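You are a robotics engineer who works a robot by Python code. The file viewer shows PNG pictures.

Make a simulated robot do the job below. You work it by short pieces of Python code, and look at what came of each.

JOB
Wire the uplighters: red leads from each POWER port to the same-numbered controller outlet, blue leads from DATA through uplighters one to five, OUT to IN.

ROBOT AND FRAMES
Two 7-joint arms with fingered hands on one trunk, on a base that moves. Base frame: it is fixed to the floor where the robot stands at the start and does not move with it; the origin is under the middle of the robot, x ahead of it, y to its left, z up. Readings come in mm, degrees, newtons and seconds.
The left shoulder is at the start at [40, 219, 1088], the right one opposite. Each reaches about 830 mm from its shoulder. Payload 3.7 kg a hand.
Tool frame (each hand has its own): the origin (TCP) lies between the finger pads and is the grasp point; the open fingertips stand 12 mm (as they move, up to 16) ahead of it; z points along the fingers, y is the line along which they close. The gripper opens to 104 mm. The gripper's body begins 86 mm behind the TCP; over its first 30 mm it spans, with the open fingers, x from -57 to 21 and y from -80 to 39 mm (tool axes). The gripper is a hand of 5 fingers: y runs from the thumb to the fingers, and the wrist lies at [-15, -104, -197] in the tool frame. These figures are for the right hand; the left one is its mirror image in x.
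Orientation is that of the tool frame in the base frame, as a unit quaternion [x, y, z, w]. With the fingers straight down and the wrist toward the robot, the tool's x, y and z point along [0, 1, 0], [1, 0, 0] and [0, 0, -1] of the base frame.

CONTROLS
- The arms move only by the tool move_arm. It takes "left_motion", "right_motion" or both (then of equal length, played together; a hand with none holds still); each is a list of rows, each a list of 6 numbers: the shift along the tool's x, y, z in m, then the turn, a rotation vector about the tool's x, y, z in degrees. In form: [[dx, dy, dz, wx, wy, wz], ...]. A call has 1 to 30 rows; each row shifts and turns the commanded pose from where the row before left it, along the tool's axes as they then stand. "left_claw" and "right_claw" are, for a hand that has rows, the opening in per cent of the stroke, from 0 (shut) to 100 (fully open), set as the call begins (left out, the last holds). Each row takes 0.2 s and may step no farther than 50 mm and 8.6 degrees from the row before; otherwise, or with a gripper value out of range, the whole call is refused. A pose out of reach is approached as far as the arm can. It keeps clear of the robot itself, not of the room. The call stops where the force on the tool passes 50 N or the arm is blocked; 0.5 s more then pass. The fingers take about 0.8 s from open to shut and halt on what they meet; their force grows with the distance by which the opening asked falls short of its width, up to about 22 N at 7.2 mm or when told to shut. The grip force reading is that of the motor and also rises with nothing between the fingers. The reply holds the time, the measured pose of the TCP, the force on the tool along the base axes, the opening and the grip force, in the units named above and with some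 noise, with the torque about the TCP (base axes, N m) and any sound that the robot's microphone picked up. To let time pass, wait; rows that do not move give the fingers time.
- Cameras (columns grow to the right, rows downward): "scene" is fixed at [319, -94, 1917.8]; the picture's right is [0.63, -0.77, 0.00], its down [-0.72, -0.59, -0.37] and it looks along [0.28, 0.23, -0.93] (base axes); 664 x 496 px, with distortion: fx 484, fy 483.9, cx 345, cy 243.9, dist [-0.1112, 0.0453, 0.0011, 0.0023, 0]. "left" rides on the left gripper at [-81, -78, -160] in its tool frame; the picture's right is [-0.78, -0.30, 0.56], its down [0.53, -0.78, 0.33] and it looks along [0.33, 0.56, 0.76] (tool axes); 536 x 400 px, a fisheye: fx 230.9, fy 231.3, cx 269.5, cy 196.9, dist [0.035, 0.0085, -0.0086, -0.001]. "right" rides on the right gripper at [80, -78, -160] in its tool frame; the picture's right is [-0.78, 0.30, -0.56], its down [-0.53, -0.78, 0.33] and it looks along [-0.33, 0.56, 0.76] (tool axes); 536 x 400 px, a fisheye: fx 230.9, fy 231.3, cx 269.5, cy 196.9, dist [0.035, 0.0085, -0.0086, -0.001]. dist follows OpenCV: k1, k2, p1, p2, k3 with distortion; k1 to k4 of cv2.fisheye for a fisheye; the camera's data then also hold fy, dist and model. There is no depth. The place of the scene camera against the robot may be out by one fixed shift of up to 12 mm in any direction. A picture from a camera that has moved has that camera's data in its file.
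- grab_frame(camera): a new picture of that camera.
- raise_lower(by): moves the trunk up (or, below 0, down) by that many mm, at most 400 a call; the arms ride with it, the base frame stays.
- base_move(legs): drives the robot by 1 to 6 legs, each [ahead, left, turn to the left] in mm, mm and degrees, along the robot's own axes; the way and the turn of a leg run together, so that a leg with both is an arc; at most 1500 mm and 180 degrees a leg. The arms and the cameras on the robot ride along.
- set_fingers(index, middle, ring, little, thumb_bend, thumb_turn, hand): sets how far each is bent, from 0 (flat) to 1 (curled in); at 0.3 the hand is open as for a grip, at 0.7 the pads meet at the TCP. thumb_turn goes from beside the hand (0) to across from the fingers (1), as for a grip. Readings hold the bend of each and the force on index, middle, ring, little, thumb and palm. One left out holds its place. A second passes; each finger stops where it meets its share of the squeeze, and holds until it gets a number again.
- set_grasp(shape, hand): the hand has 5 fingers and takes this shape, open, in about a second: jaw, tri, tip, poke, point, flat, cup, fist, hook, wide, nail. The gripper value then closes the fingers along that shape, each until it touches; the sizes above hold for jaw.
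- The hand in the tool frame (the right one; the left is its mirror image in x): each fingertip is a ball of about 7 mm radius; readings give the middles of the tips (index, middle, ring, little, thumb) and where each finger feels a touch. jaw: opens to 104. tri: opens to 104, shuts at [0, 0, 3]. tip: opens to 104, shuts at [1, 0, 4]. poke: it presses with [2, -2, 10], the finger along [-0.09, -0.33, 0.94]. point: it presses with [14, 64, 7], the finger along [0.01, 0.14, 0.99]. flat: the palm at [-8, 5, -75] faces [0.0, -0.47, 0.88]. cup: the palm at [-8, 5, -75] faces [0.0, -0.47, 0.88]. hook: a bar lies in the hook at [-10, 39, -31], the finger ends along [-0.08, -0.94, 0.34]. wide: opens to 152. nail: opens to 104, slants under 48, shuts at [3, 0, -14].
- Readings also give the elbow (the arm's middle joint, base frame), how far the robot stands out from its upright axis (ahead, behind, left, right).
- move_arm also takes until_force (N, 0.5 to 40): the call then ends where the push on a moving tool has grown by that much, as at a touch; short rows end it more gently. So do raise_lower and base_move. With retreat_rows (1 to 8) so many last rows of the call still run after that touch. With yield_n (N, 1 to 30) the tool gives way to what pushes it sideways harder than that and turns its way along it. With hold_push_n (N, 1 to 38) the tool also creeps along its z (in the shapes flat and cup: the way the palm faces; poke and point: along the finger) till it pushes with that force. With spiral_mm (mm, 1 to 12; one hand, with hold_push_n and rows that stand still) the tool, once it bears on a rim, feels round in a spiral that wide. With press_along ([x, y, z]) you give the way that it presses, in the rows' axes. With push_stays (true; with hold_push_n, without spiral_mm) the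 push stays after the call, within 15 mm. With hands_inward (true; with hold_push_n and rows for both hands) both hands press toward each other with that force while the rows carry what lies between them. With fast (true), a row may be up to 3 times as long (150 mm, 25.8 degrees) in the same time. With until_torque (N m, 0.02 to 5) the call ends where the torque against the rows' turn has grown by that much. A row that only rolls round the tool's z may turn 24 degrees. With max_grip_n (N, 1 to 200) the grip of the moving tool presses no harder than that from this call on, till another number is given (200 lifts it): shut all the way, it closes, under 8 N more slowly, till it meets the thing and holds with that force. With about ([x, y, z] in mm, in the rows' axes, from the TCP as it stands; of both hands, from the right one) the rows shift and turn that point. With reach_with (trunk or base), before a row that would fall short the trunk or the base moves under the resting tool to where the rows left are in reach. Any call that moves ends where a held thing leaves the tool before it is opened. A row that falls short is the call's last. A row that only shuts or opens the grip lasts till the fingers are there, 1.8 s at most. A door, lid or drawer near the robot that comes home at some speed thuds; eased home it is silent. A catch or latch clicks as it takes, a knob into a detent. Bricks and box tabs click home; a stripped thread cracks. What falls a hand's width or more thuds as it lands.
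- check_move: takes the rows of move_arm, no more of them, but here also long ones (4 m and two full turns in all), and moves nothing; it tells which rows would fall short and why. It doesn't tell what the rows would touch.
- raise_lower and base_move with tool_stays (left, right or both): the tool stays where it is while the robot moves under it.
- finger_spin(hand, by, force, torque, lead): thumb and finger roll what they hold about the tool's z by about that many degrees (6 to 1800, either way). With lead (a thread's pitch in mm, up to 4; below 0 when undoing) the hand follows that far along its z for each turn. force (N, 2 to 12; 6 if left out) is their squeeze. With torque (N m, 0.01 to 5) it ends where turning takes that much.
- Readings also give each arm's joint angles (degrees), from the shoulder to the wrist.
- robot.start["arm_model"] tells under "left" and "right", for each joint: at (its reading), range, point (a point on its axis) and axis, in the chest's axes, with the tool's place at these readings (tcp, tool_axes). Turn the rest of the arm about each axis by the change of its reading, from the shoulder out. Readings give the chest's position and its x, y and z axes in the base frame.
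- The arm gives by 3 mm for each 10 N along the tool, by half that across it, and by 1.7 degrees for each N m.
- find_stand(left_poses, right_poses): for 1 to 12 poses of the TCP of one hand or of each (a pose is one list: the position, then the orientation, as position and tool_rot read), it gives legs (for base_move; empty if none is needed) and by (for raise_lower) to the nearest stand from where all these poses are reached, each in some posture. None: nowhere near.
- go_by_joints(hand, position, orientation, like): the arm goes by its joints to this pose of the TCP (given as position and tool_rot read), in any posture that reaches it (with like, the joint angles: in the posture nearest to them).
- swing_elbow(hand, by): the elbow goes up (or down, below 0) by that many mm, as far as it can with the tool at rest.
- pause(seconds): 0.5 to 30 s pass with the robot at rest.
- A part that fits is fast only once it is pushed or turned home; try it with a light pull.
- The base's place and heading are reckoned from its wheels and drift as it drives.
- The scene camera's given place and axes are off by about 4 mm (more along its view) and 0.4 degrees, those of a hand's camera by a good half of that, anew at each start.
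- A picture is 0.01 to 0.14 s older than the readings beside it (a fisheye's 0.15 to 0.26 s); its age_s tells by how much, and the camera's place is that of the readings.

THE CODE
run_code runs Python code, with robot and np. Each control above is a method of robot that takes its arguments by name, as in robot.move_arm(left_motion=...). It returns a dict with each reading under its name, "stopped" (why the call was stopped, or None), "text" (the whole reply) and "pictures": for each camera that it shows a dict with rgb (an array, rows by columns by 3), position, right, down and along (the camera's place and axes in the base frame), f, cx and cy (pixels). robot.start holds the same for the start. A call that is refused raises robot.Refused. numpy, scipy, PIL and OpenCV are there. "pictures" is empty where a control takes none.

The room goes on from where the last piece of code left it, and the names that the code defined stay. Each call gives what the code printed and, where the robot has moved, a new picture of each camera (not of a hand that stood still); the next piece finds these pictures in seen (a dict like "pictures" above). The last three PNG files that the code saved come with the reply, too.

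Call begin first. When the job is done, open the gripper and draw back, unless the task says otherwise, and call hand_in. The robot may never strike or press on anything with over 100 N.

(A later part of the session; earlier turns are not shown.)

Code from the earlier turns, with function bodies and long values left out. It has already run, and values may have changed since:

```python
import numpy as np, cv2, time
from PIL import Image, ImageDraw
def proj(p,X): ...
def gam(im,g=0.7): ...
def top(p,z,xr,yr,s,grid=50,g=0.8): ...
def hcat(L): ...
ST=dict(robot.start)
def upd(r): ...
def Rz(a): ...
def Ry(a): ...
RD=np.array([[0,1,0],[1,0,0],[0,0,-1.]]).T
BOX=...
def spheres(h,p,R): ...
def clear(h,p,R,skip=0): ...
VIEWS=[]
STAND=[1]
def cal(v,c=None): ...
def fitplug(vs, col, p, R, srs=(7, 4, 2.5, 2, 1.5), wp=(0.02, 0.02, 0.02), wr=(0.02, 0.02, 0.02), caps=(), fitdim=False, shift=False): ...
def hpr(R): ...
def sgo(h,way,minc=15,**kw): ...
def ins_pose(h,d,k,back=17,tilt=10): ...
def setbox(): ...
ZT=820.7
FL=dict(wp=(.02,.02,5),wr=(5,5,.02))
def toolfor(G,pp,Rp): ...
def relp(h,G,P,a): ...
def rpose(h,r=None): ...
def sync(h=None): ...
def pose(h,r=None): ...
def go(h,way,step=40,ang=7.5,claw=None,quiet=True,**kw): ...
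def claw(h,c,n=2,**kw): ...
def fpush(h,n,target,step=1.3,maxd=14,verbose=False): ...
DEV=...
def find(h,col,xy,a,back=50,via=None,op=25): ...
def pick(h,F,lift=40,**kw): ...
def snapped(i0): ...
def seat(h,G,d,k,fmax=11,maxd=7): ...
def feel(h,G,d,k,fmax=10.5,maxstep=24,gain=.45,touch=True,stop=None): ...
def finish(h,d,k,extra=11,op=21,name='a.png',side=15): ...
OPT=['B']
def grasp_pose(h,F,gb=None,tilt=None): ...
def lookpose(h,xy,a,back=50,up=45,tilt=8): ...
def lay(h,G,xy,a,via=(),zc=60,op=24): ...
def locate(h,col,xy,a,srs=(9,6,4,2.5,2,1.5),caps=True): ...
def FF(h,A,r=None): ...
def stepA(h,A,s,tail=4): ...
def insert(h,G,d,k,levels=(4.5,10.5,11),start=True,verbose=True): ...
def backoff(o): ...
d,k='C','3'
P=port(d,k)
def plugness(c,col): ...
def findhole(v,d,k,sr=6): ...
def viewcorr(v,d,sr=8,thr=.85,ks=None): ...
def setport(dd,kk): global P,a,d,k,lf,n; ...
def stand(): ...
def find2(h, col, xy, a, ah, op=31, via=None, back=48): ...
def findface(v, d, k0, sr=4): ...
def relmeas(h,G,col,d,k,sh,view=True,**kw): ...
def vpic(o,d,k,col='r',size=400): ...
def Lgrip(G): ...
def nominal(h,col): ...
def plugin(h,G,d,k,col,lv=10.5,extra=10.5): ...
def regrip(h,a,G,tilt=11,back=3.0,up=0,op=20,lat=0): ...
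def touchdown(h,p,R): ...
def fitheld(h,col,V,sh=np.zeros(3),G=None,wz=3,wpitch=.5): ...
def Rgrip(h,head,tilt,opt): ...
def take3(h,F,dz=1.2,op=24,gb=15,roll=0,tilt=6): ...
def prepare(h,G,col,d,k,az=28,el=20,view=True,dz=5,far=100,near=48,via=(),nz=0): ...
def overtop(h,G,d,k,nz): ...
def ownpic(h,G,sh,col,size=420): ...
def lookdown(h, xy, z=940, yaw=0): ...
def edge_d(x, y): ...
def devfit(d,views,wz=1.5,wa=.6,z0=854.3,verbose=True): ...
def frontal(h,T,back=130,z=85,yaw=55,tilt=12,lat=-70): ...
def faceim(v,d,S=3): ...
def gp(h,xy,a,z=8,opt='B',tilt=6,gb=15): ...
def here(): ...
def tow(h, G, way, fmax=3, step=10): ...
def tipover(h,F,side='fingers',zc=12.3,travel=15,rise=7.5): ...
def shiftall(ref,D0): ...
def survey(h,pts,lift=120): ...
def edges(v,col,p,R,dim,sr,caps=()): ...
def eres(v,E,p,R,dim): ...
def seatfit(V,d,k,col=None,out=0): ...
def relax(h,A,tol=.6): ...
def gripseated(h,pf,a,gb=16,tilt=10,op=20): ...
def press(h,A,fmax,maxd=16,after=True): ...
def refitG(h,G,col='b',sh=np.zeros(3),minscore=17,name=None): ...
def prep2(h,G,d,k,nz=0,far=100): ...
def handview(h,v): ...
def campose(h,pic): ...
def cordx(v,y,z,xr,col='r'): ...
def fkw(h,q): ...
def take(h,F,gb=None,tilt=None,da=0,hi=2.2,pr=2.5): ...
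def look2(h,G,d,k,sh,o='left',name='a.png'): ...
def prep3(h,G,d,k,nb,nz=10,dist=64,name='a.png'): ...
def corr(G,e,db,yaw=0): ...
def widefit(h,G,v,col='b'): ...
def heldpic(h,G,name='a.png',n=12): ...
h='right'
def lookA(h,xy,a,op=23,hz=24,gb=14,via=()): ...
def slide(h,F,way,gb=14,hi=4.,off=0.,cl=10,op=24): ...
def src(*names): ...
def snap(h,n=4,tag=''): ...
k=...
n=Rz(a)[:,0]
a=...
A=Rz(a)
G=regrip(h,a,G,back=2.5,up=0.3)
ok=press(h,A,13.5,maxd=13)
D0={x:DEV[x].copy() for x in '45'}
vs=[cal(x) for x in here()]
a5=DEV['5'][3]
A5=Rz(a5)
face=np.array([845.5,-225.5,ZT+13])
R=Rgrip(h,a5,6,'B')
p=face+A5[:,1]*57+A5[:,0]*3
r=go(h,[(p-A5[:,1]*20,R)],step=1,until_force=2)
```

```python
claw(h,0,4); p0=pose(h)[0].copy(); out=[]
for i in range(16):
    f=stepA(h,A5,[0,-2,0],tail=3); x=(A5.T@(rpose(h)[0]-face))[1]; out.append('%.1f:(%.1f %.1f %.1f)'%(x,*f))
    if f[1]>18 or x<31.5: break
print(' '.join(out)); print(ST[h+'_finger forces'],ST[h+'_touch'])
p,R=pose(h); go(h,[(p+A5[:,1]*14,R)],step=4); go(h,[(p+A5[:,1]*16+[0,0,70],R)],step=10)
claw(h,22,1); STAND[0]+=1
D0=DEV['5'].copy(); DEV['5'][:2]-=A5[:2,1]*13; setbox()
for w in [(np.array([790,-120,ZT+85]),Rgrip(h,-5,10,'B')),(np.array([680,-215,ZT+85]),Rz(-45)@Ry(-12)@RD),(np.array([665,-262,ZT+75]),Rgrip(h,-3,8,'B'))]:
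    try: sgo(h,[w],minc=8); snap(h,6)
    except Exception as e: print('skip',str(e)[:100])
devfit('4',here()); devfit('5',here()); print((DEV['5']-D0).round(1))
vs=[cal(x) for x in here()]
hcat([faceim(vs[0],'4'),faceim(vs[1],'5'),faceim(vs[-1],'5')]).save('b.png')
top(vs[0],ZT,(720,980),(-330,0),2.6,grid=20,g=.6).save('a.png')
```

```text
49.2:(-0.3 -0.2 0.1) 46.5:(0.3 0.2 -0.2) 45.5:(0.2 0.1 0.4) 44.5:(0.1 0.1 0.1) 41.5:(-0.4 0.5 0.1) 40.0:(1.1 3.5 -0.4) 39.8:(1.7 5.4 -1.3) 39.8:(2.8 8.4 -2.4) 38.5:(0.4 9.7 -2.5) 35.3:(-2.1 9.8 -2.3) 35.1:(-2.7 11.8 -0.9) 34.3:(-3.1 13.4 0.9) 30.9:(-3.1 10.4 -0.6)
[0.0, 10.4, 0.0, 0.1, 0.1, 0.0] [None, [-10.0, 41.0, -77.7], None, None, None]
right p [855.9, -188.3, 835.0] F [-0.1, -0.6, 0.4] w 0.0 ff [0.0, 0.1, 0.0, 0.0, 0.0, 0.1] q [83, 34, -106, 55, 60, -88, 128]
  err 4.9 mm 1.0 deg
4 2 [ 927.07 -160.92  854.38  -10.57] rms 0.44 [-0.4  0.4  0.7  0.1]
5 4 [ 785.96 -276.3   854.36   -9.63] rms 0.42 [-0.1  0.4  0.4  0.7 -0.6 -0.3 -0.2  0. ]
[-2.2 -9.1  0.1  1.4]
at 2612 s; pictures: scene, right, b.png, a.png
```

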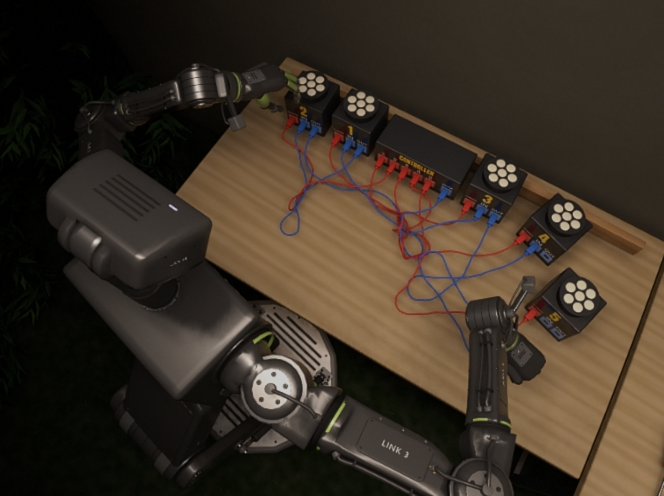

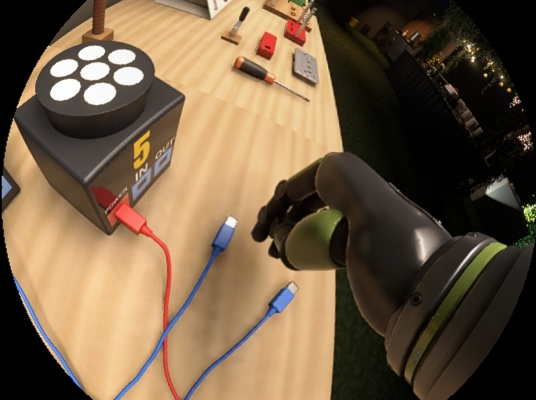

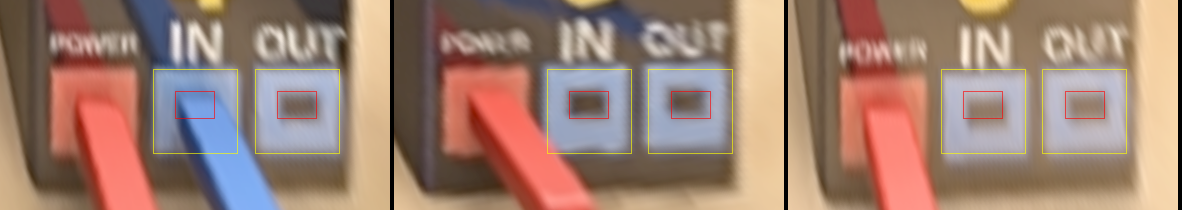

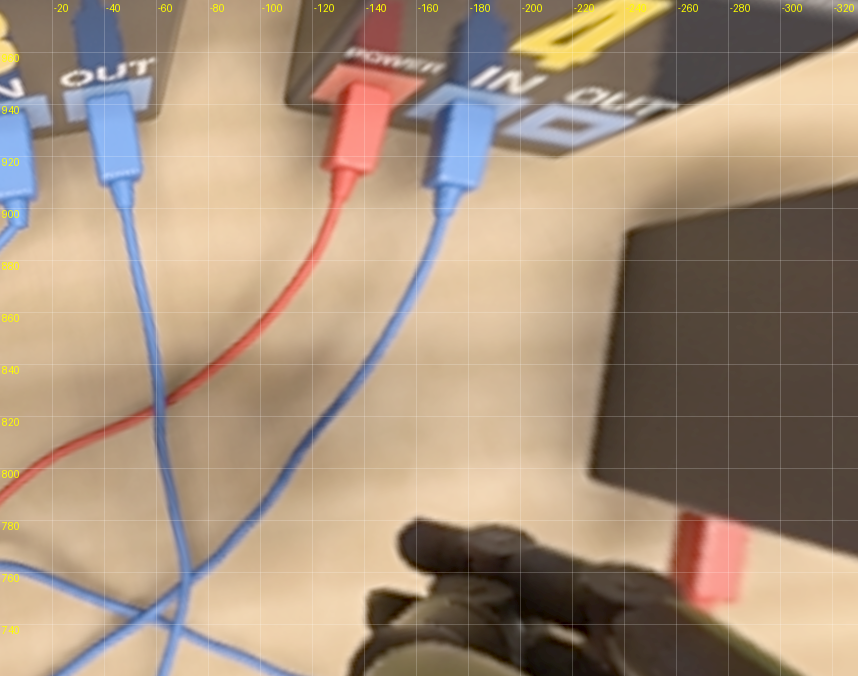

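```python
print({k_:ST[k_] for k_ in ST if k_.startswith('right_') and k_ not in('right_tool_rot',)})
```

```text
{'right_position': [664.6, -259.9, 895.1], 'right_contact_force': [0.1, 0.4, 0.5], 'right_torque': [0.02, 0.0, 0.02], 'right_gripper_width': 6.2, 'right_grip_force': 0.1, 'right_shape': 'tri', 'right_bend': [0.73, 0.77, 0.95, 0.96, 0.83, 1.0], 'right_finger forces': [0.0, 0.1, 0.1, 0.0, 0.1, 0.0], 'right_fingertips': [[7.3, 0.5, -0.6], [-9.6, -7.8, -7.0], [-24.3, -6.4, -55.7], [-36.0, -8.1, -62.1], [1.2, 18.3, -10.2]], 'right_joint angles': [96.0, 78.7, -111.7, 111.2, 49.3, -92.3, 130.4], 'right_elbow': [376.6, -272.1, 1161.3], 'right_mean force': [-0.36, -0.24, 0.28], 'right_touch': [None, [-10.0, 41.0, -77.7], None, None, None]}
at 2612 s; pictures: none, as the robot has not moved
```

```python
def show(r): print(r['right_bend'],r['right_fingertips'],r['right_finger forces'],r['stopped'])
r=upd(robot.set_fingers(index=.3,middle=.3,hand='right')); show(r)
r=upd(robot.set_fingers(thumb_bend=.3,hand='right')); show(r)
r=upd(robot.set_grasp(shape='tri',hand='right')); show(r)
r=claw(h,23,5); show(r)
```

```text
[0.74, 0.77, 0.95, 0.96, 0.8, 1.0] [[6.4, -2.8, -1.4], [-9.3, -10.8, -7.3], [-24.3, -6.4, -55.7], [-36.0, -8.1, -62.1], [-0.5, 15.6, -10.1]] [0.1, 0.0, 0.1, 0.1, 0.1, 0.0] None
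[0.73, 0.76, 0.95, 0.96, 0.81, 1.0] [[5.3, -0.9, -0.1], [-9.2, -10.1, -3.7], [-24.3, -6.4, -55.7], [-36.0, -8.1, -62.1], [-0.4, 16.5, -9.3]] [0.0, 0.0, 0.0, 0.1, 0.1, 0.0] None
[0.34, 0.31, 0.95, 0.96, 0.32, 0.99] [[9.4, 54.0, 4.1], [-8.6, 56.8, 3.4], [-24.3, -6.4, -55.7], [-36.0, -8.1, -62.1], [-0.3, -52.8, 4.7]] [0.0, 0.0, 0.0, 0.0, 0.1, 0.0] None
[0.61, 0.61, 0.95, 0.96, 0.61, 1.0] [[9.4, 17.7, 4.1], [-9.5, 19.2, 4.4], [-24.3, -6.4, -55.7], [-36.0, -8.1, -62.1], [0.3, -19.6, 2.2]] [0.0, 0.0, 0.0, 0.0, 0.0, 0.0] None
at 2620 s; pictures: scene, right
```

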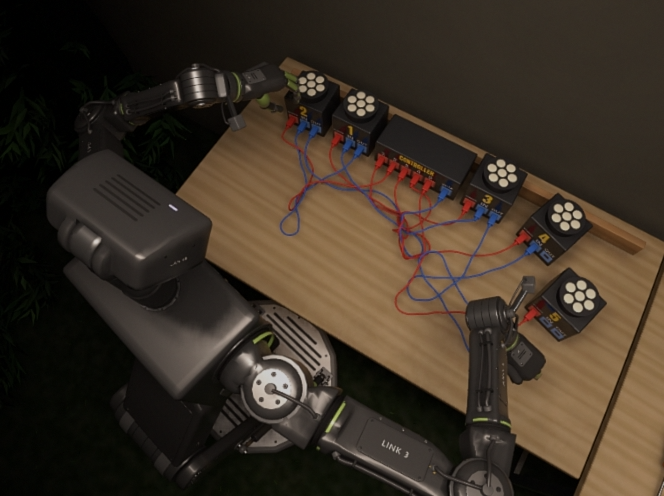

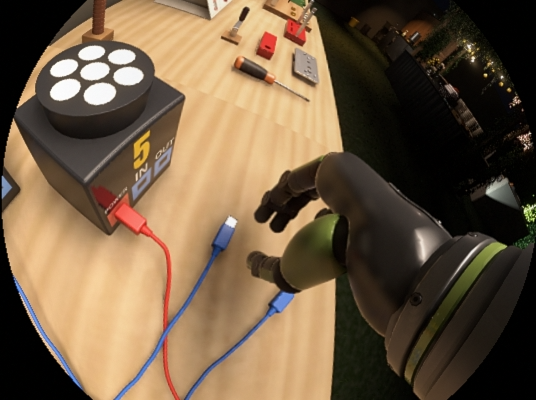

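```python
sync(h); claw(h,16,3)
a5=-10.5; A5=Rz(a5); face=np.array([851,-234.7,ZT+13])
R=Rgrip(h,a5,6,'B'); p=face+A5[:,1]*58+A5[:,0]*3
sgo(h,[(np.array([700,-180,ZT+90]),R),(np.array([800,-145,ZT+85]),R),(p+[0,0,60],R)],minc=3)
r=go(h,[(p,R)],step=5,until_force=2); print(r['stopped'],pose(h)[0]-p,FF(h,A5),r[h+'_finger forces'])
r=go(h,[(p-A5[:,1]*15,R)],step=1,until_force=2); x0=(A5.T@(pose(h)[0]-face))[1]; print(x0,FF(h,A5),r[h+'_finger forces'],r[h+'_touch'])
out=[]
for i in range(10):
    f=stepA(h,A5,[0,-2,0],tail=3); x=(A5.T@(rpose(h)[0]-face))[1]; out.append('%.1f:(%.1f %.1f %.1f)'%(x,*f))
    if f[1]>18 or x<x0-9.5: break
print(' '.join(out)); print(ST[h+'_finger forces'],ST[h+'_touch'],ST[h+'_fingertips'])
sync(h); p,R=pose(h); go(h,[(p+A5[:,1]*9,R)],step=3); sync(h)
p,R=pose(h); r=go(h,[(p-A5[:,1]*9,R)],step=1,until_force=1.5); x1=(A5.T@(pose(h)[0]-face))[1]; print('new contact',x1,'moved',x0-x1)
p,R=pose(h); go(h,[(p+A5[:,1]*9,R)],step=3); go(h,[(p+A5[:,1]*12+[0,0,70],R)],step=10)
```

```text
None [ 0.39 -0.66 -0.09] [-0.19 -0.15  0.72] [0.1, 0.0, 0.0, 0.0, 0.1, 0.0]
54.86045843929244 [-0.11  0.51  2.15] [0.1, 1.4, 0.0, 0.0, 0.1, 0.0] [None, [-14.2, 12.5, 12.0], None, None, None]
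52.7:(-0.4 2.0 2.3) 52.6:(-1.7 5.0 2.7) 54.0:(-1.7 7.8 2.7) 54.3:(-1.3 10.7 2.7) 52.8:(0.0 12.3 1.4) 50.4:(0.2 12.0 0.8) 48.5:(-0.9 12.2 0.5) 48.1:(-0.5 12.9 1.1) 44.4:(0.0 12.1 1.3)
[0.0, 11.9, 0.0, 0.1, 0.1, 0.1] [None, [-7.9, 51.4, -30.2], None, None, None] [[8.5, 15.3, 3.8], [-8.5, 16.1, 3.7], [-24.9, -6.1, -56.0], [-36.9, -7.4, -62.0], [0.5, -16.1, 3.7]]
right p [863.4, -191.3, 833.4] F [1.0, 1.4, 2.3] w 16.3 ff [0.1, 3.3, 0.0, 0.0, 0.0, 0.0] q [83, 32, -108, 51, 62, -85, 126]
  err 8.6 mm 0.1 deg
new contact 44.36465374387084 moved 10.495804695421597
at 2649 s; pictures: scene, right
```

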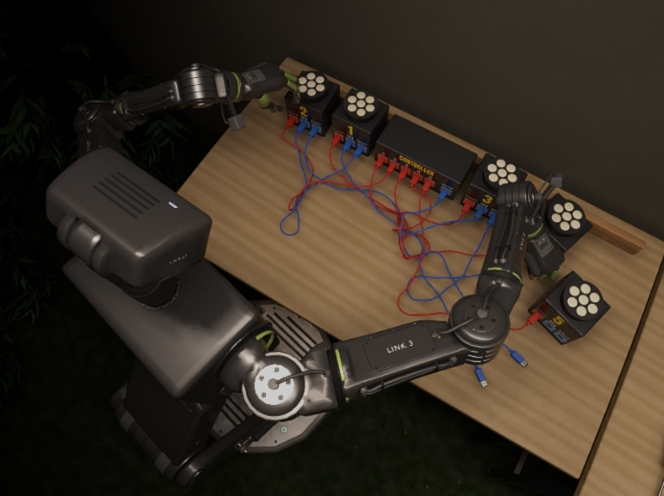

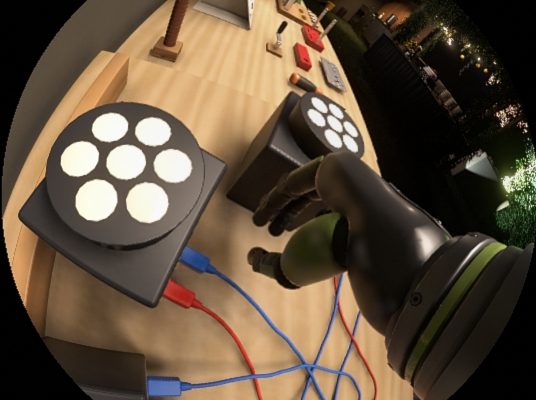

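```python
sync(h); claw(h,23,2); STAND[0]+=1
D1=DEV['5'].copy(); DEV['5'][:2]-=A5[:2,1]*8; setbox()
for w in [(np.array([790,-120,ZT+85]),Rgrip(h,-5,10,'B')),(np.array([680,-222,ZT+85]),Rz(-45)@Ry(-12)@RD),(np.array([665,-270,ZT+75]),Rgrip(h,-3,8,'B'))]:
    try: sgo(h,[w],minc=8); snap(h,6)
    except Exception as e: print('skip',str(e)[:100])
devfit('4',here()); devfit('5',here()); print((DEV['5']-D0).round(1))
vs=[cal(x) for x in here()]
hcat([faceim(vs[0],'4'),faceim(vs[1],'5'),faceim(vs[-1],'5')]).save('c.png')
top(vs[0],ZT,(720,980),(-330,0),2.6,grid=20,g=.6).save('a.png')
w=ins_pose(h,'4','O',back=20,tilt=6); print([clear(h,w[0]-Rz(-10.6)[:,0]*s,w[1]) for s in(10,20,45,100)])
F=lookA(h,(686.6,-290),-93,via=[(np.array([660,-280,ZT+100]),Rgrip(h,-130,0,'A'))]); print(F['ok'],F['p'],hpr(F['R']))
```

```text
4 2 [ 925.98 -159.82  854.45  -10.57] rms 0.54 [-0.5  0.1  0.3  0.9]
5 4 [ 784.45 -286.18  854.37   -9.3 ] rms 0.48 [-0.1  0.8  0.5  0.8 -0.5 -0.1 -0.3 -0.2]
[ -3.7 -18.9   0.1   1.7]
[(np.float64(11.7), '4', 0), (np.float64(12.1), '5', 3), (np.float64(12.7), '5', 3), (np.float64(13.9), '5', 3)]
plug [ 686.92 -287.55  826.86] -96.9 [(56, 63)] 0.17
plug [ 686.34 -287.51  826.85] -96.8 [(40, 63)] 0.11
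True [ 686.57 -287.52  826.85] [-96.87  -0.    -0.01]
at 2662 s; pictures: scene, right, c.png, a.png, b.png
```

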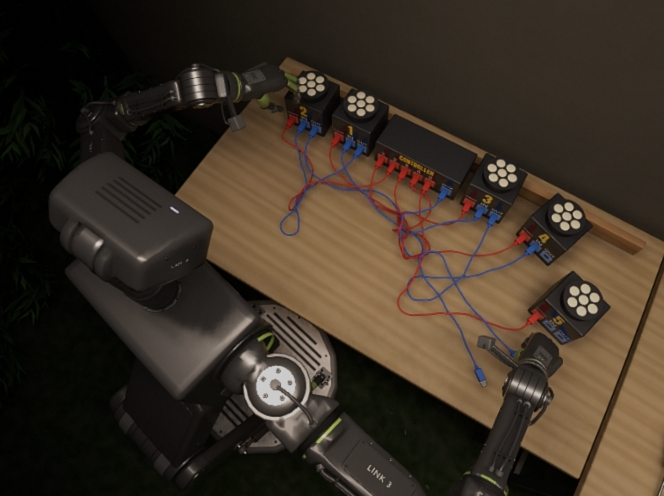

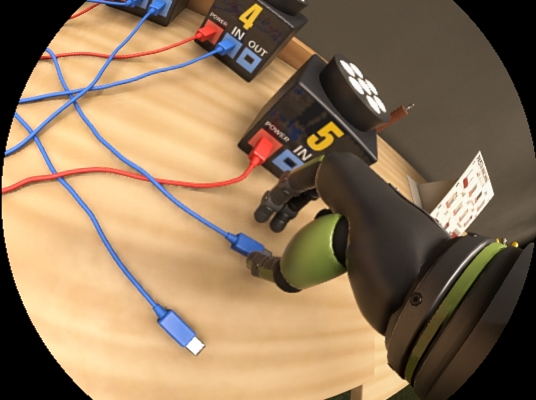

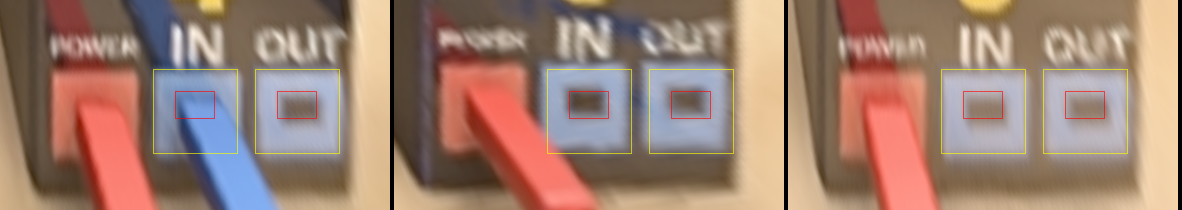

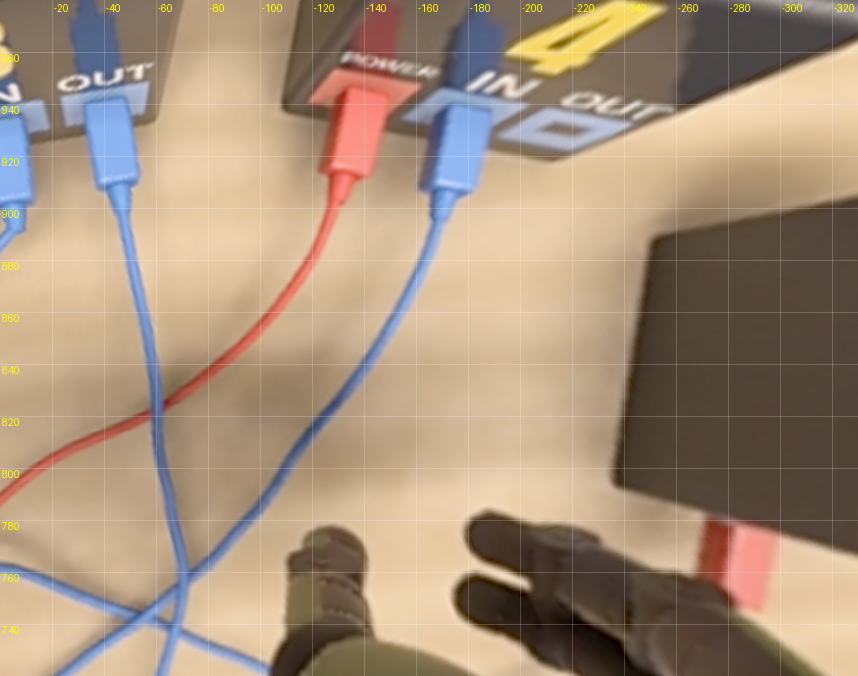

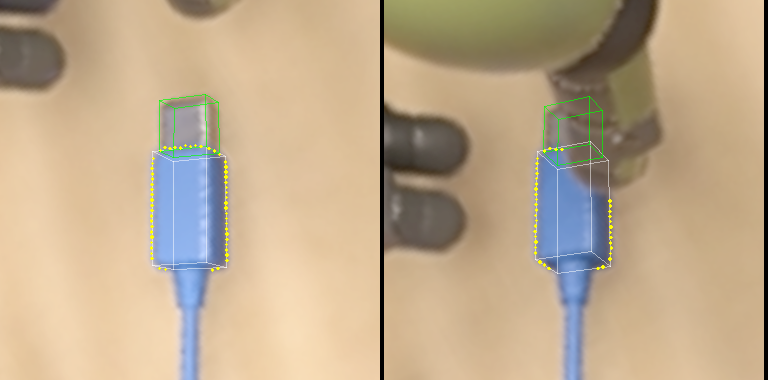

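```python
v=vs[1]
def drawup(v,dn,hb=100,rh=40,hh=124,dep=96,S=3):
    I=Image.fromarray(gam(v['rgb'].astype(np.uint8),.6)).resize((536*S,400*S),Image.LANCZOS); Dr=ImageDraw.Draw(I)
    o=np.r_[DEV[dn][:2],ZT]; Ad=Rz(DEV[dn][3])
    def ln(pts,c):
        pts=np.array(pts,float); Q=np.vstack([np.linspace(pts[i],pts[i+1],8) for i in range(len(pts)-1)]); U=proj(v,Q@Ad.T+o); Dr.line([tuple((u+.5)*S) for u in U],fill=c)
    for z in(0,hb): ln([[1,52,z],[dep,52,z],[dep,-52,z],[1,-52,z],[1,52,z]],'yellow')
    t=np.linspace(0,6.283,30)
    for z in(hb,hh): ln(np.c_[dep/2+rh*np.cos(t),rh*np.sin(t),np.full(30,z)],'cyan')
    u=(proj(v,o+Ad@[45,0,65])+.5)*S
    return I.crop((int(u[0]-300),int(u[1]-300),int(u[0]+300),int(u[1]+300)))
hcat([drawup(vs[1],'5'),drawup(vs[2],'5')]).save('a.png')
```

```text
at 2662 s; pictures: a.png
```

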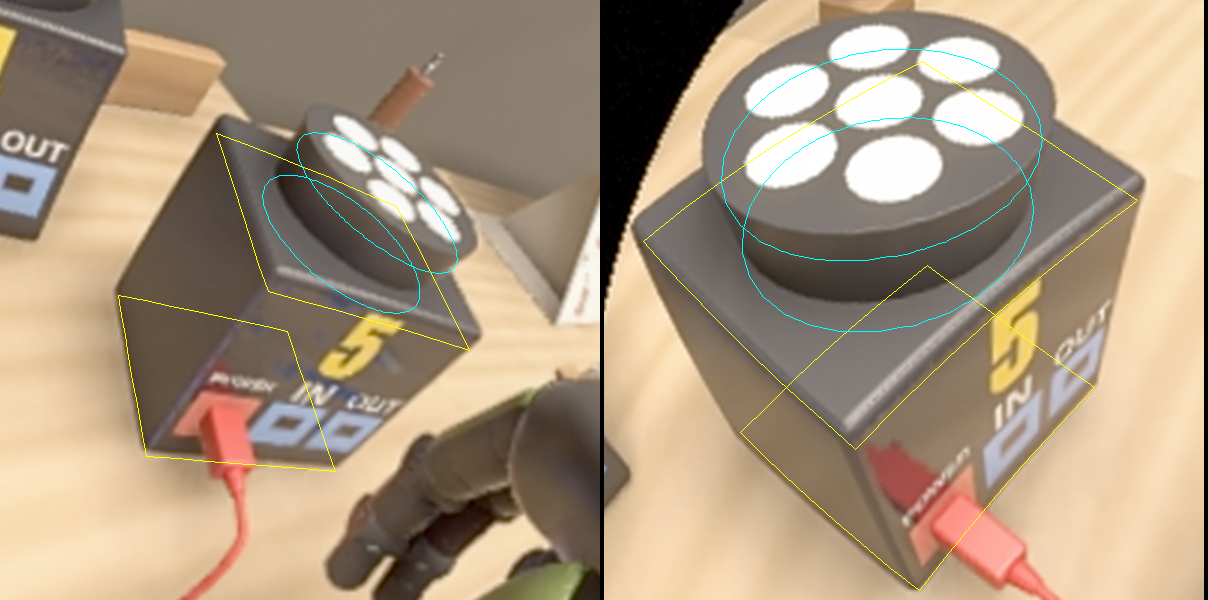

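```python
code='''
def clear(h,p,R,skip=0):
    X,r=spheres(h,np.asarray(p,float),R); X=X[skip:]; r=r[skip:]
    d=X[:,2]-ZT-r; out={'table':(d.min(),d.argmin()+skip)}
    for k,(x,y,a,w,dp,ht) in BOX.items():
        Q0=(X-[x,y,ZT])@Rz(a); upl=k in '12345'
        if upl: ht=112; dp=99
        Q=Q0-[dp/2,0,ht/2]
        d=np.linalg.norm(np.maximum(np.abs(Q)-[dp/2,w/2,ht/2],0),axis=1)-r
        if upl: d=np.minimum(d,np.hypot(np.maximum(np.hypot(Q0[:,0]-48,Q0[:,1])-43,0),np.maximum(Q0[:,2]-138,0))-r)
        out[k]=(d.min(),d.argmin()+skip)
    k=min(out,key=lambda k:out[k][0]); return round(out[k][0],1),k,int(out[k][1])
'''
exec(code); open('/workdir/runs/start0/lib23.py','a').write(code)
G=nominal(h,'b')
for xy,aa in[((790,-158),-15),((800,-160),-15),((785,-155),-10)]:
    w=toolfor(G,np.array([*xy,ZT+6.1]),Rz(aa)); print(xy,clear(h,*w,skip=3))
G=pick(h,F,lift=30,gb=14,pr=1.5)
way=[(690,-275,65,-90),(705,-235,75,-70),(735,-195,70,-48),(765,-168,60,-28),(792,-158,45,-14)]
ok=tow(h,G,way); print(ok)
v=cal(snap(h,4)); top(v,ZT+3,(580,960),(-360,100),2.2,grid=50,g=.6).save('a.png')
```

```text
(790, -158) (np.float64(3.6), '5', 15)
(800, -160) (np.float64(3.1), '5', 15)
(785, -155) (np.float64(5.5), '5', 15)
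touch z 833.2 aim 832.7 [0.0, 0.0, 0.1, 0.0, 1.0, 0.0]
pressed 0.5 -1.1 [0.1, 0.1, 0.0, 0.0, 0.9, 0.0]
grip w 8.4 [10.5, 10.7, 0.0, 0.1, 21.2, 0.0] [[9.8, 7.2, 4.0], [-7.8, 6.9, 3.9], None, None, [-0.7, -8.2, 3.9]]
lifted [10.5, 10.7, 0.1, 0.0, 21.2, 0.1] [-0.1, 0.0, -0.1]
at [ 690. -275.  886.] F [-0.05  0.01 -0.31] [10.9, 9.5, 0.0, 0.1, 20.4, 0.0] None
at [ 705. -235.  896.] F [-0.19 -0.12 -0.49] [10.1, 11.3, 0.1, 0.0, 21.3, 0.1] None
at [ 736. -195.  891.] F [ 0.24  0.   -0.01] [9.9, 11.3, 0.0, 0.0, 21.3, 0.0] None
at [ 765. -168.  880.] F [ 0.25 -0.2  -0.33] [9.9, 11.3, 0.0, 0.0, 21.3, 0.1] None
at [ 792. -158.  865.] F [-0.04 -0.25 -0.15] [10.1, 9.9, 0.0, 0.1, 20.1, 0.0] None
True
at 2686 s; pictures: scene, right, a.png
```

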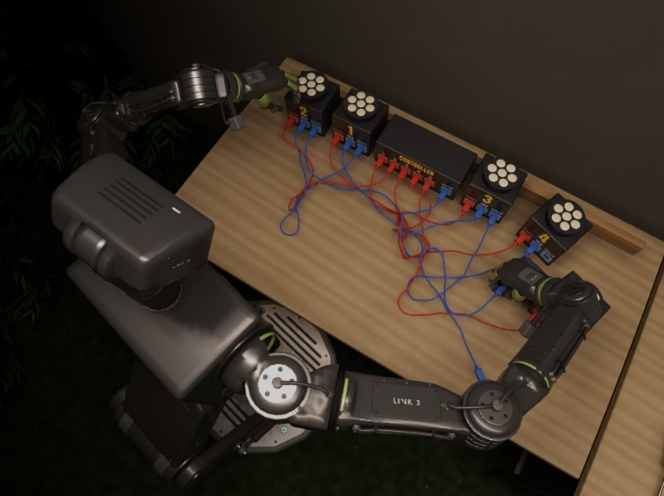

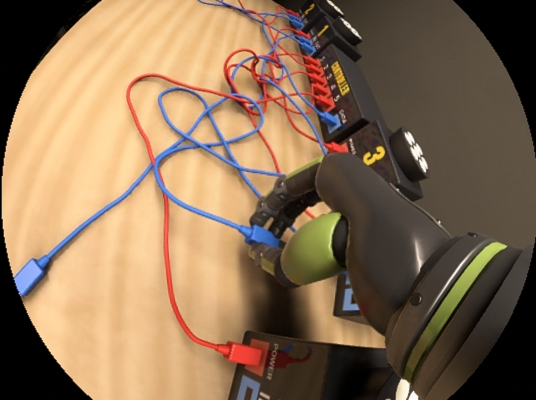

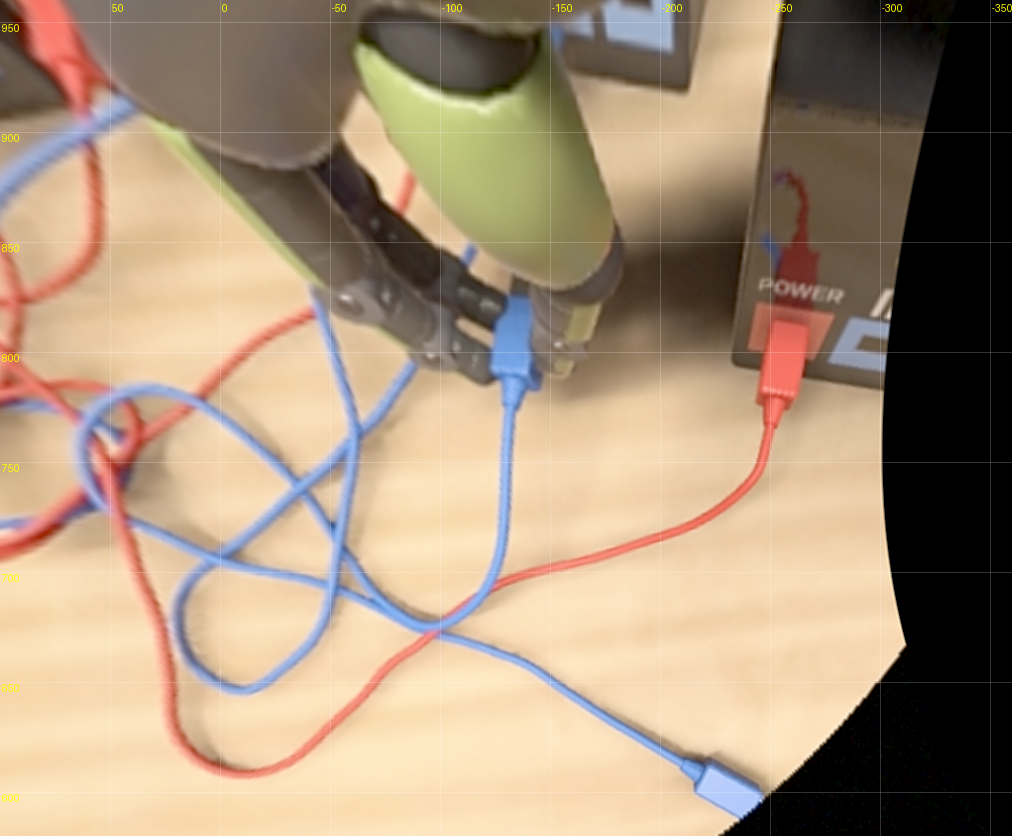

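```python
w=toolfor(G,np.array([800,-148,ZT+6.1]),Rz(-4)); up=np.array([0,0,1.]); print(clear(h,*w,skip=3))
sgo(h,[(w[0]+up*25,w[1]),(w[0]+up*7,w[1])],minc=2,step=10,ang=4)
r=go(h,[(w[0]-up*3,w[1])],step=1,until_force=1.2); print('laid at z',r[h+'_position'][2],w[0][2].round(1))
upd(robot.pause(seconds=1)); claw(h,17,5); claw(h,23,4); p,R=pose(h); go(h,[(p+up*16,R)],step=2); go(h,[(p+up*55,R)],step=10)
via=[(np.array([750,-130,ZT+110]),Rgrip(h,-40,0,'A')),(np.array([730,-130,ZT+120]),Rgrip(h,-110,0,'A')),(np.array([750,-135,ZT+90]),Rgrip(h,-8,8,'B'))]
sgo(h,via,minc=10); OPT[0]='B'
v=cal(snap(h,4)); top(v,ZT+6,(660,940),(-300,-20),3,grid=20,g=.6).save('a.png')
```

```text
(np.float64(3.7), '5', 16)
laid at z 832.2 833.2
at 2703 s; pictures: scene, right, a.png
```

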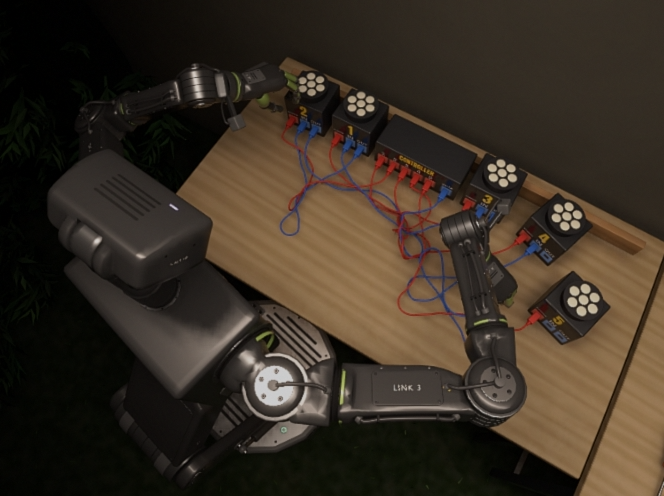

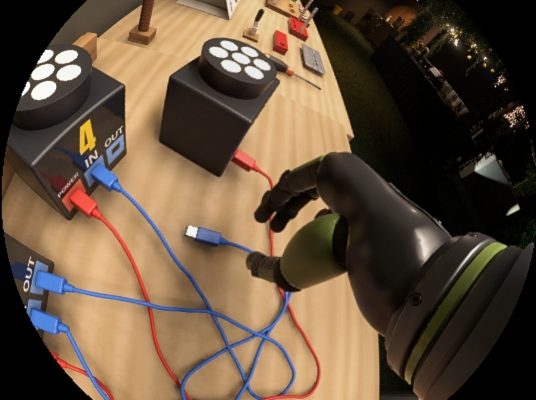

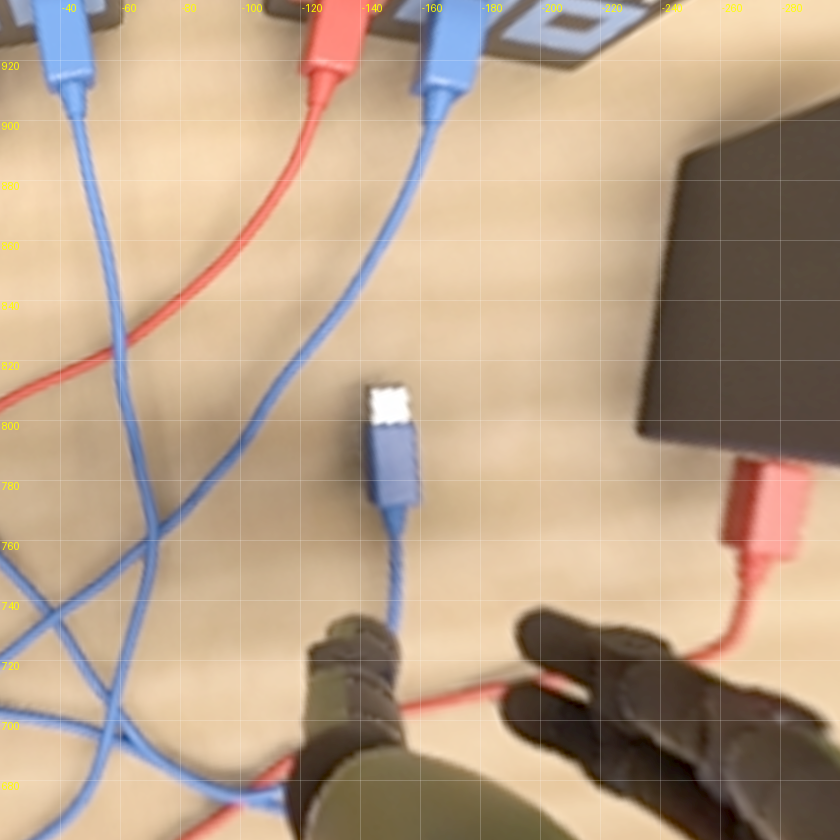

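```python
F=find(h,'b',(799,-149.5),3,op=23); print(F['ok'],F['p'],hpr(F['R']))
import shutil; shutil.copy('a.png','b.png')
assert F['ok']
Fa=fitplug([cal(VIEWS[-2])],'b',F['p'],F['R'],srs=(3,2,1.5),**FL); F['p']=(F['p']+Fa['p'])/2
G=pick(h,F,lift=32,gb=14); G=corr(G,[0,0,0],[-2.3,0,0])
setport('4','O'); A=Rz(a); print(d,k,a,P)
G,sh=prep2(h,G,d,k,nz=0); print(sh,ST[h+'_finger forces'],ST[h+'_touch'])
```

```text
plug [ 798.84 -148.2   826.85] 4.7 [(54, 62)] 0.17
plug [ 799.03 -148.06  826.85] 5.3 [(36, 70)] 0.11
True [ 799.03 -148.06  826.85] [ 4.94 -0.    0.  ]
touch z 832.9 aim 832.7 [0.0, 0.1, 0.1, 0.1, 0.5, 0.0]
pressed 1.9 -2.6 [0.0, 0.9, 0.0, 0.0, 2.9, 0.0]
grip w 7.9 [11.3, 11.7, 0.0, 0.0, 21.0, 0.1] [[8.7, 8.0, 4.2], [-9.8, 7.9, 5.0], None, None, [-0.1, -7.1, 2.9]]
lifted [10.8, 10.5, 0.0, 0.0, 21.3, 0.1] [-0.3, -0.8, -0.4]
4 O -10.565905018750717 [ 919.74 -193.25  854.45]
at [ 822. -175.  864.] F [ 0.04 -0.23 -0.36] [11.2, 10.7, 0.1, 0.0, 21.9, 0.0] None
  cam shift [ 0.08  0.72 -0.35] [('O', 0.9)] res 0.01
  scores [(15, 4.2), (15, 2.9), (14, 2.7), (14, -1.2)]
refit score 16 d [ 0.03  0.56 -0.06] [ 4.15 -0.25 -0.03] L 13.8 kept old
F [ 0.11 -0.06 -0.18]
  scores [(15, 1.9), (15, 1.5), (15, 1.8), (14, 1.2)]
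refit score 16 d [ 0.31 -0.04 -0.02] [ 1.88 -0.11 -0.03] L 14.1 kept old
[ 0.08  0.73 -0.36] [11.7, 10.7, 0.0, 0.0, 22.5, 0.1] [[10.3, 6.3, 3.0], [-9.8, 7.7, 4.2], None, None, [-1.2, -8.1, 3.8]]
at 2726 s; pictures: scene, right, b.png, a.png
```

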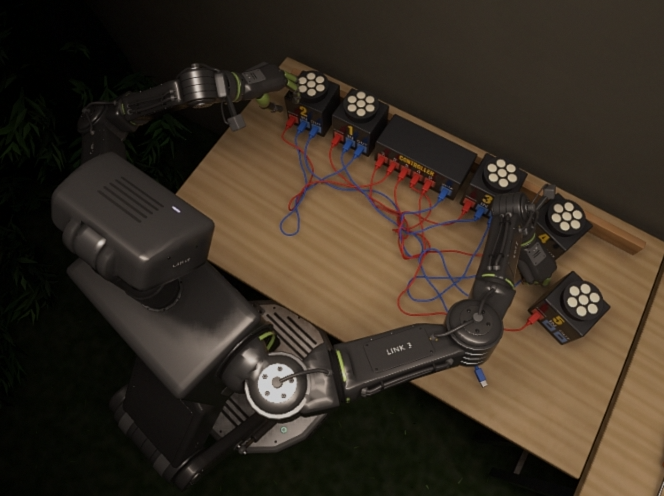

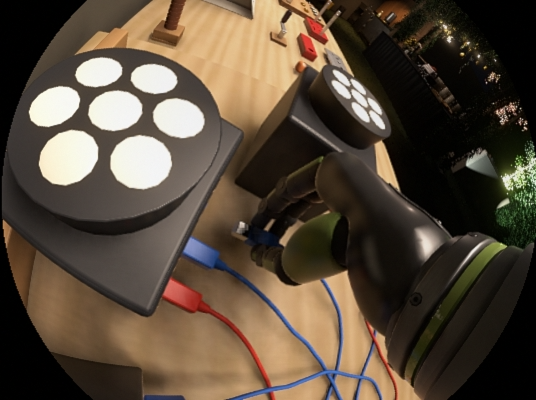

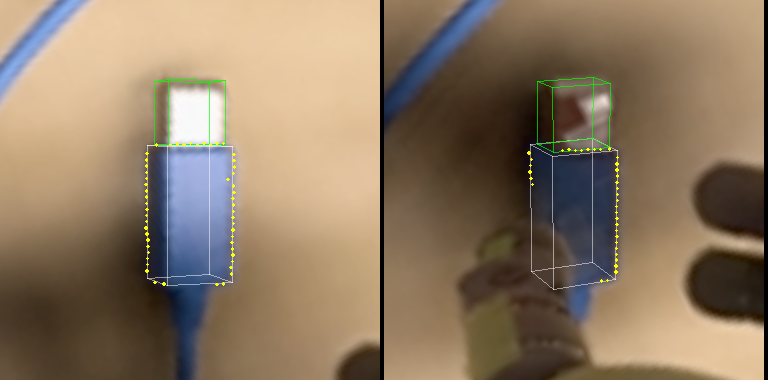

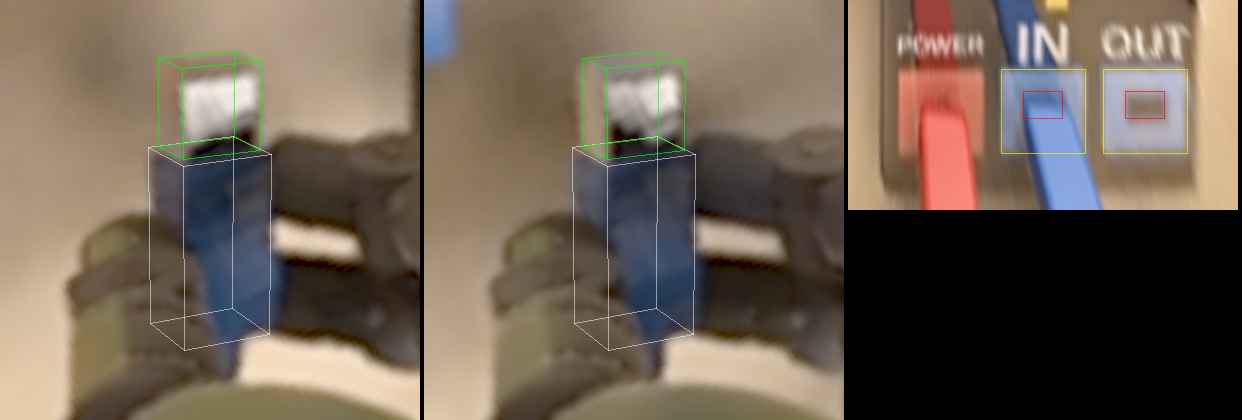

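```python
G=corr(G,[0,0,0],[0.2,-0.2,0],2.3)
ok=insert(h,G,d,k,levels=(4.5,7))
print(relp(h,G,P,a),ST[h+'_touch'])
```

```text
-13.3:(-0.4 -0.5 -0.2) -12.0:(-2.1 -1.3 -0.6) -11.2:(-2.1 1.5 -0.3) -10.4:(-0.1 1.3 -0.3) -9.1:(-1.5 0.4 -0.5) -7.8:(-2.4 -0.7 -0.8) -7.0:(-4.0 -2.6 -0.8) -6.2:(-4.3 -1.9 -0.8) -5.4:(-4.4 -0.9 -0.5) -4.6:(-4.1 -0.3 -0.6) -3.8:(-5.6 0.3 -0.4) RELAX -6.4:(0.5 -0.5 -1.6) -6.4,-0.5,-1.0:(1.2 1.0 -0.1) -6.4,0.2,-1.1:(1.1 0.8 0.3) -6.4,0.8,-0.8:(1.4 -0.2 0.7) 
 -5.1:(-2.7 -1.3 1.0) -3.8:(-4.3 -1.7 1.0) -2.5:(-6.5 -1.4 1.2) -1.7:(-7.2 -1.5 1.1)
snap [] [10.7, 11.2, 0.1, 0.1, 21.3, 0.0] T [ 0.01  0.   -0.02]
[-2.52  0.39 -0.69] [[7.8, 6.4, 3.0], [-9.0, 8.4, 3.1], None, None, [-1.1, -7.0, 3.0]]
at 2753 s; pictures: scene, right
```

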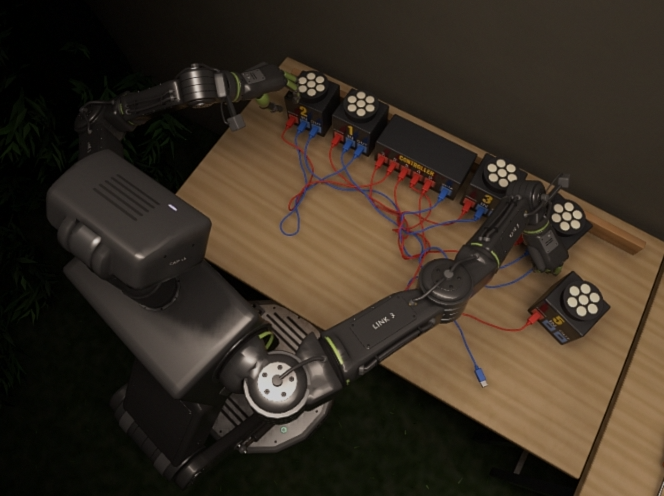

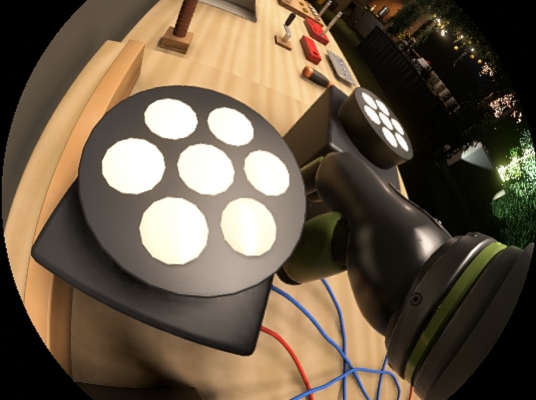

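```python
fpush(h,n,-.8); G=regrip(h,a,G,back=2.5,up=0.3); ok=press(h,A,13.5,maxd=13); print(ok,relp(h,G,P,a))
if ok: v=finish(h,d,k,extra=10,op=20,side=0); Fs=seatfit([v],d,k); Fs=seatfit([v],d,'I'); Fs=seatfit([v],d,'P')
```

```text
open [0.0, 0.0, 0.0, 0.1, 2.5, 0.0]
regrip [10.4, 9.0, 0.0, 0.1, 18.8, 0.0] [[8.6, 7.0, 3.4], [-9.1, 6.7, 3.1], None, None, [0.3, -8.0, 1.7]] [ 0.92 -1.12  0.21]
   !! heard: snap
2.0:(-2.1 -1.0 0.9) 4.0:(-5.8 -1.1 1.2) 6.0:(-8.0 -2.5 1.5) 7.9:(-9.2 -2.3 1.7)
snap [(2766.3, 'snap')] [11.1, 11.2, 0.0, 0.0, 20.6, 0.0] T [-0.03  0.01 -0.05]
True [1.27 0.   0.62]
   [(-7.2), (1.1, (-8.8)), (1.6, (-8.9)), (2.1, (-10.6))]
open [0.0, 0.0, 0.0, 0.1, 0.3, 0.0] [ 0.38 -0.11 -0.17]
4 O rel [ 1.46 -0.72  0.06] hpr [-1.67  0.27 -0.43] [(44, 62)] 0.2
4 I rel [ 1.15 -0.83 -0.05] hpr [-3.67 -0.18 -0.45] [(28, 65)] 0.25
4 P rel [ 0.18 -1.35 -0.07] hpr [-3.55 -0.34  1.69] [(48, 67)] 0.29
at 2780 s; pictures: scene, right, a.png
```

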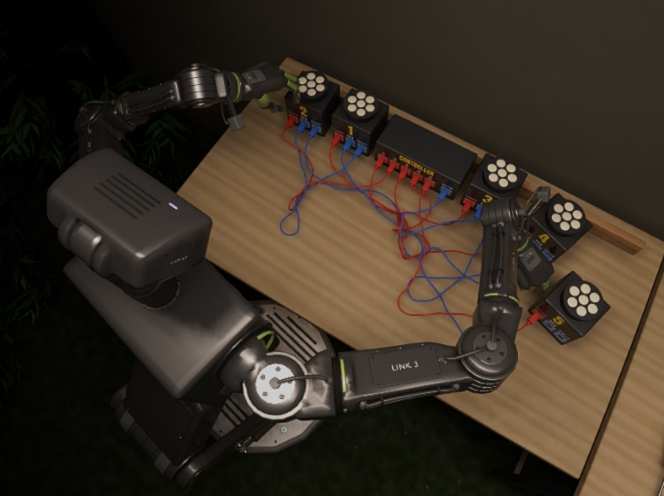

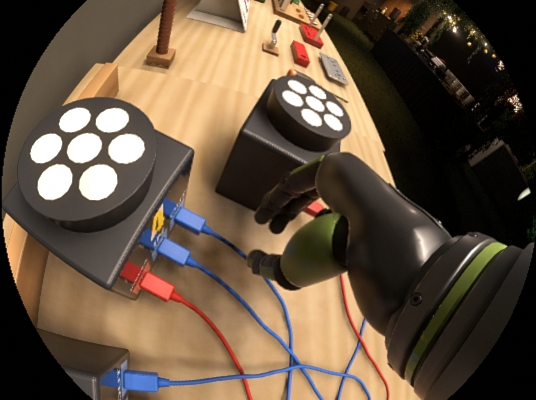

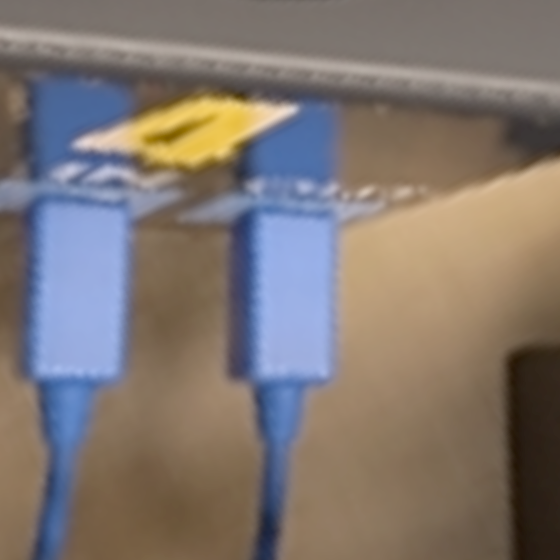

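```python
p,R=pose(h); go(h,[(p+[-15,12,35],R)],step=10)
sgo(h,[(np.array([740,-140,ZT+110]),Rgrip(h,0,6,'B')),(np.array([650,-200,ZT+110]),Rgrip(h,-125,0,'A'))],minc=8)
v=cal(snap(h,4)); top(v,ZT+4,(540,900),(-340,80),2.4,grid=20,g=.6).save('a.png')
```

```text
at 2786 s; pictures: scene, right, a.png
```

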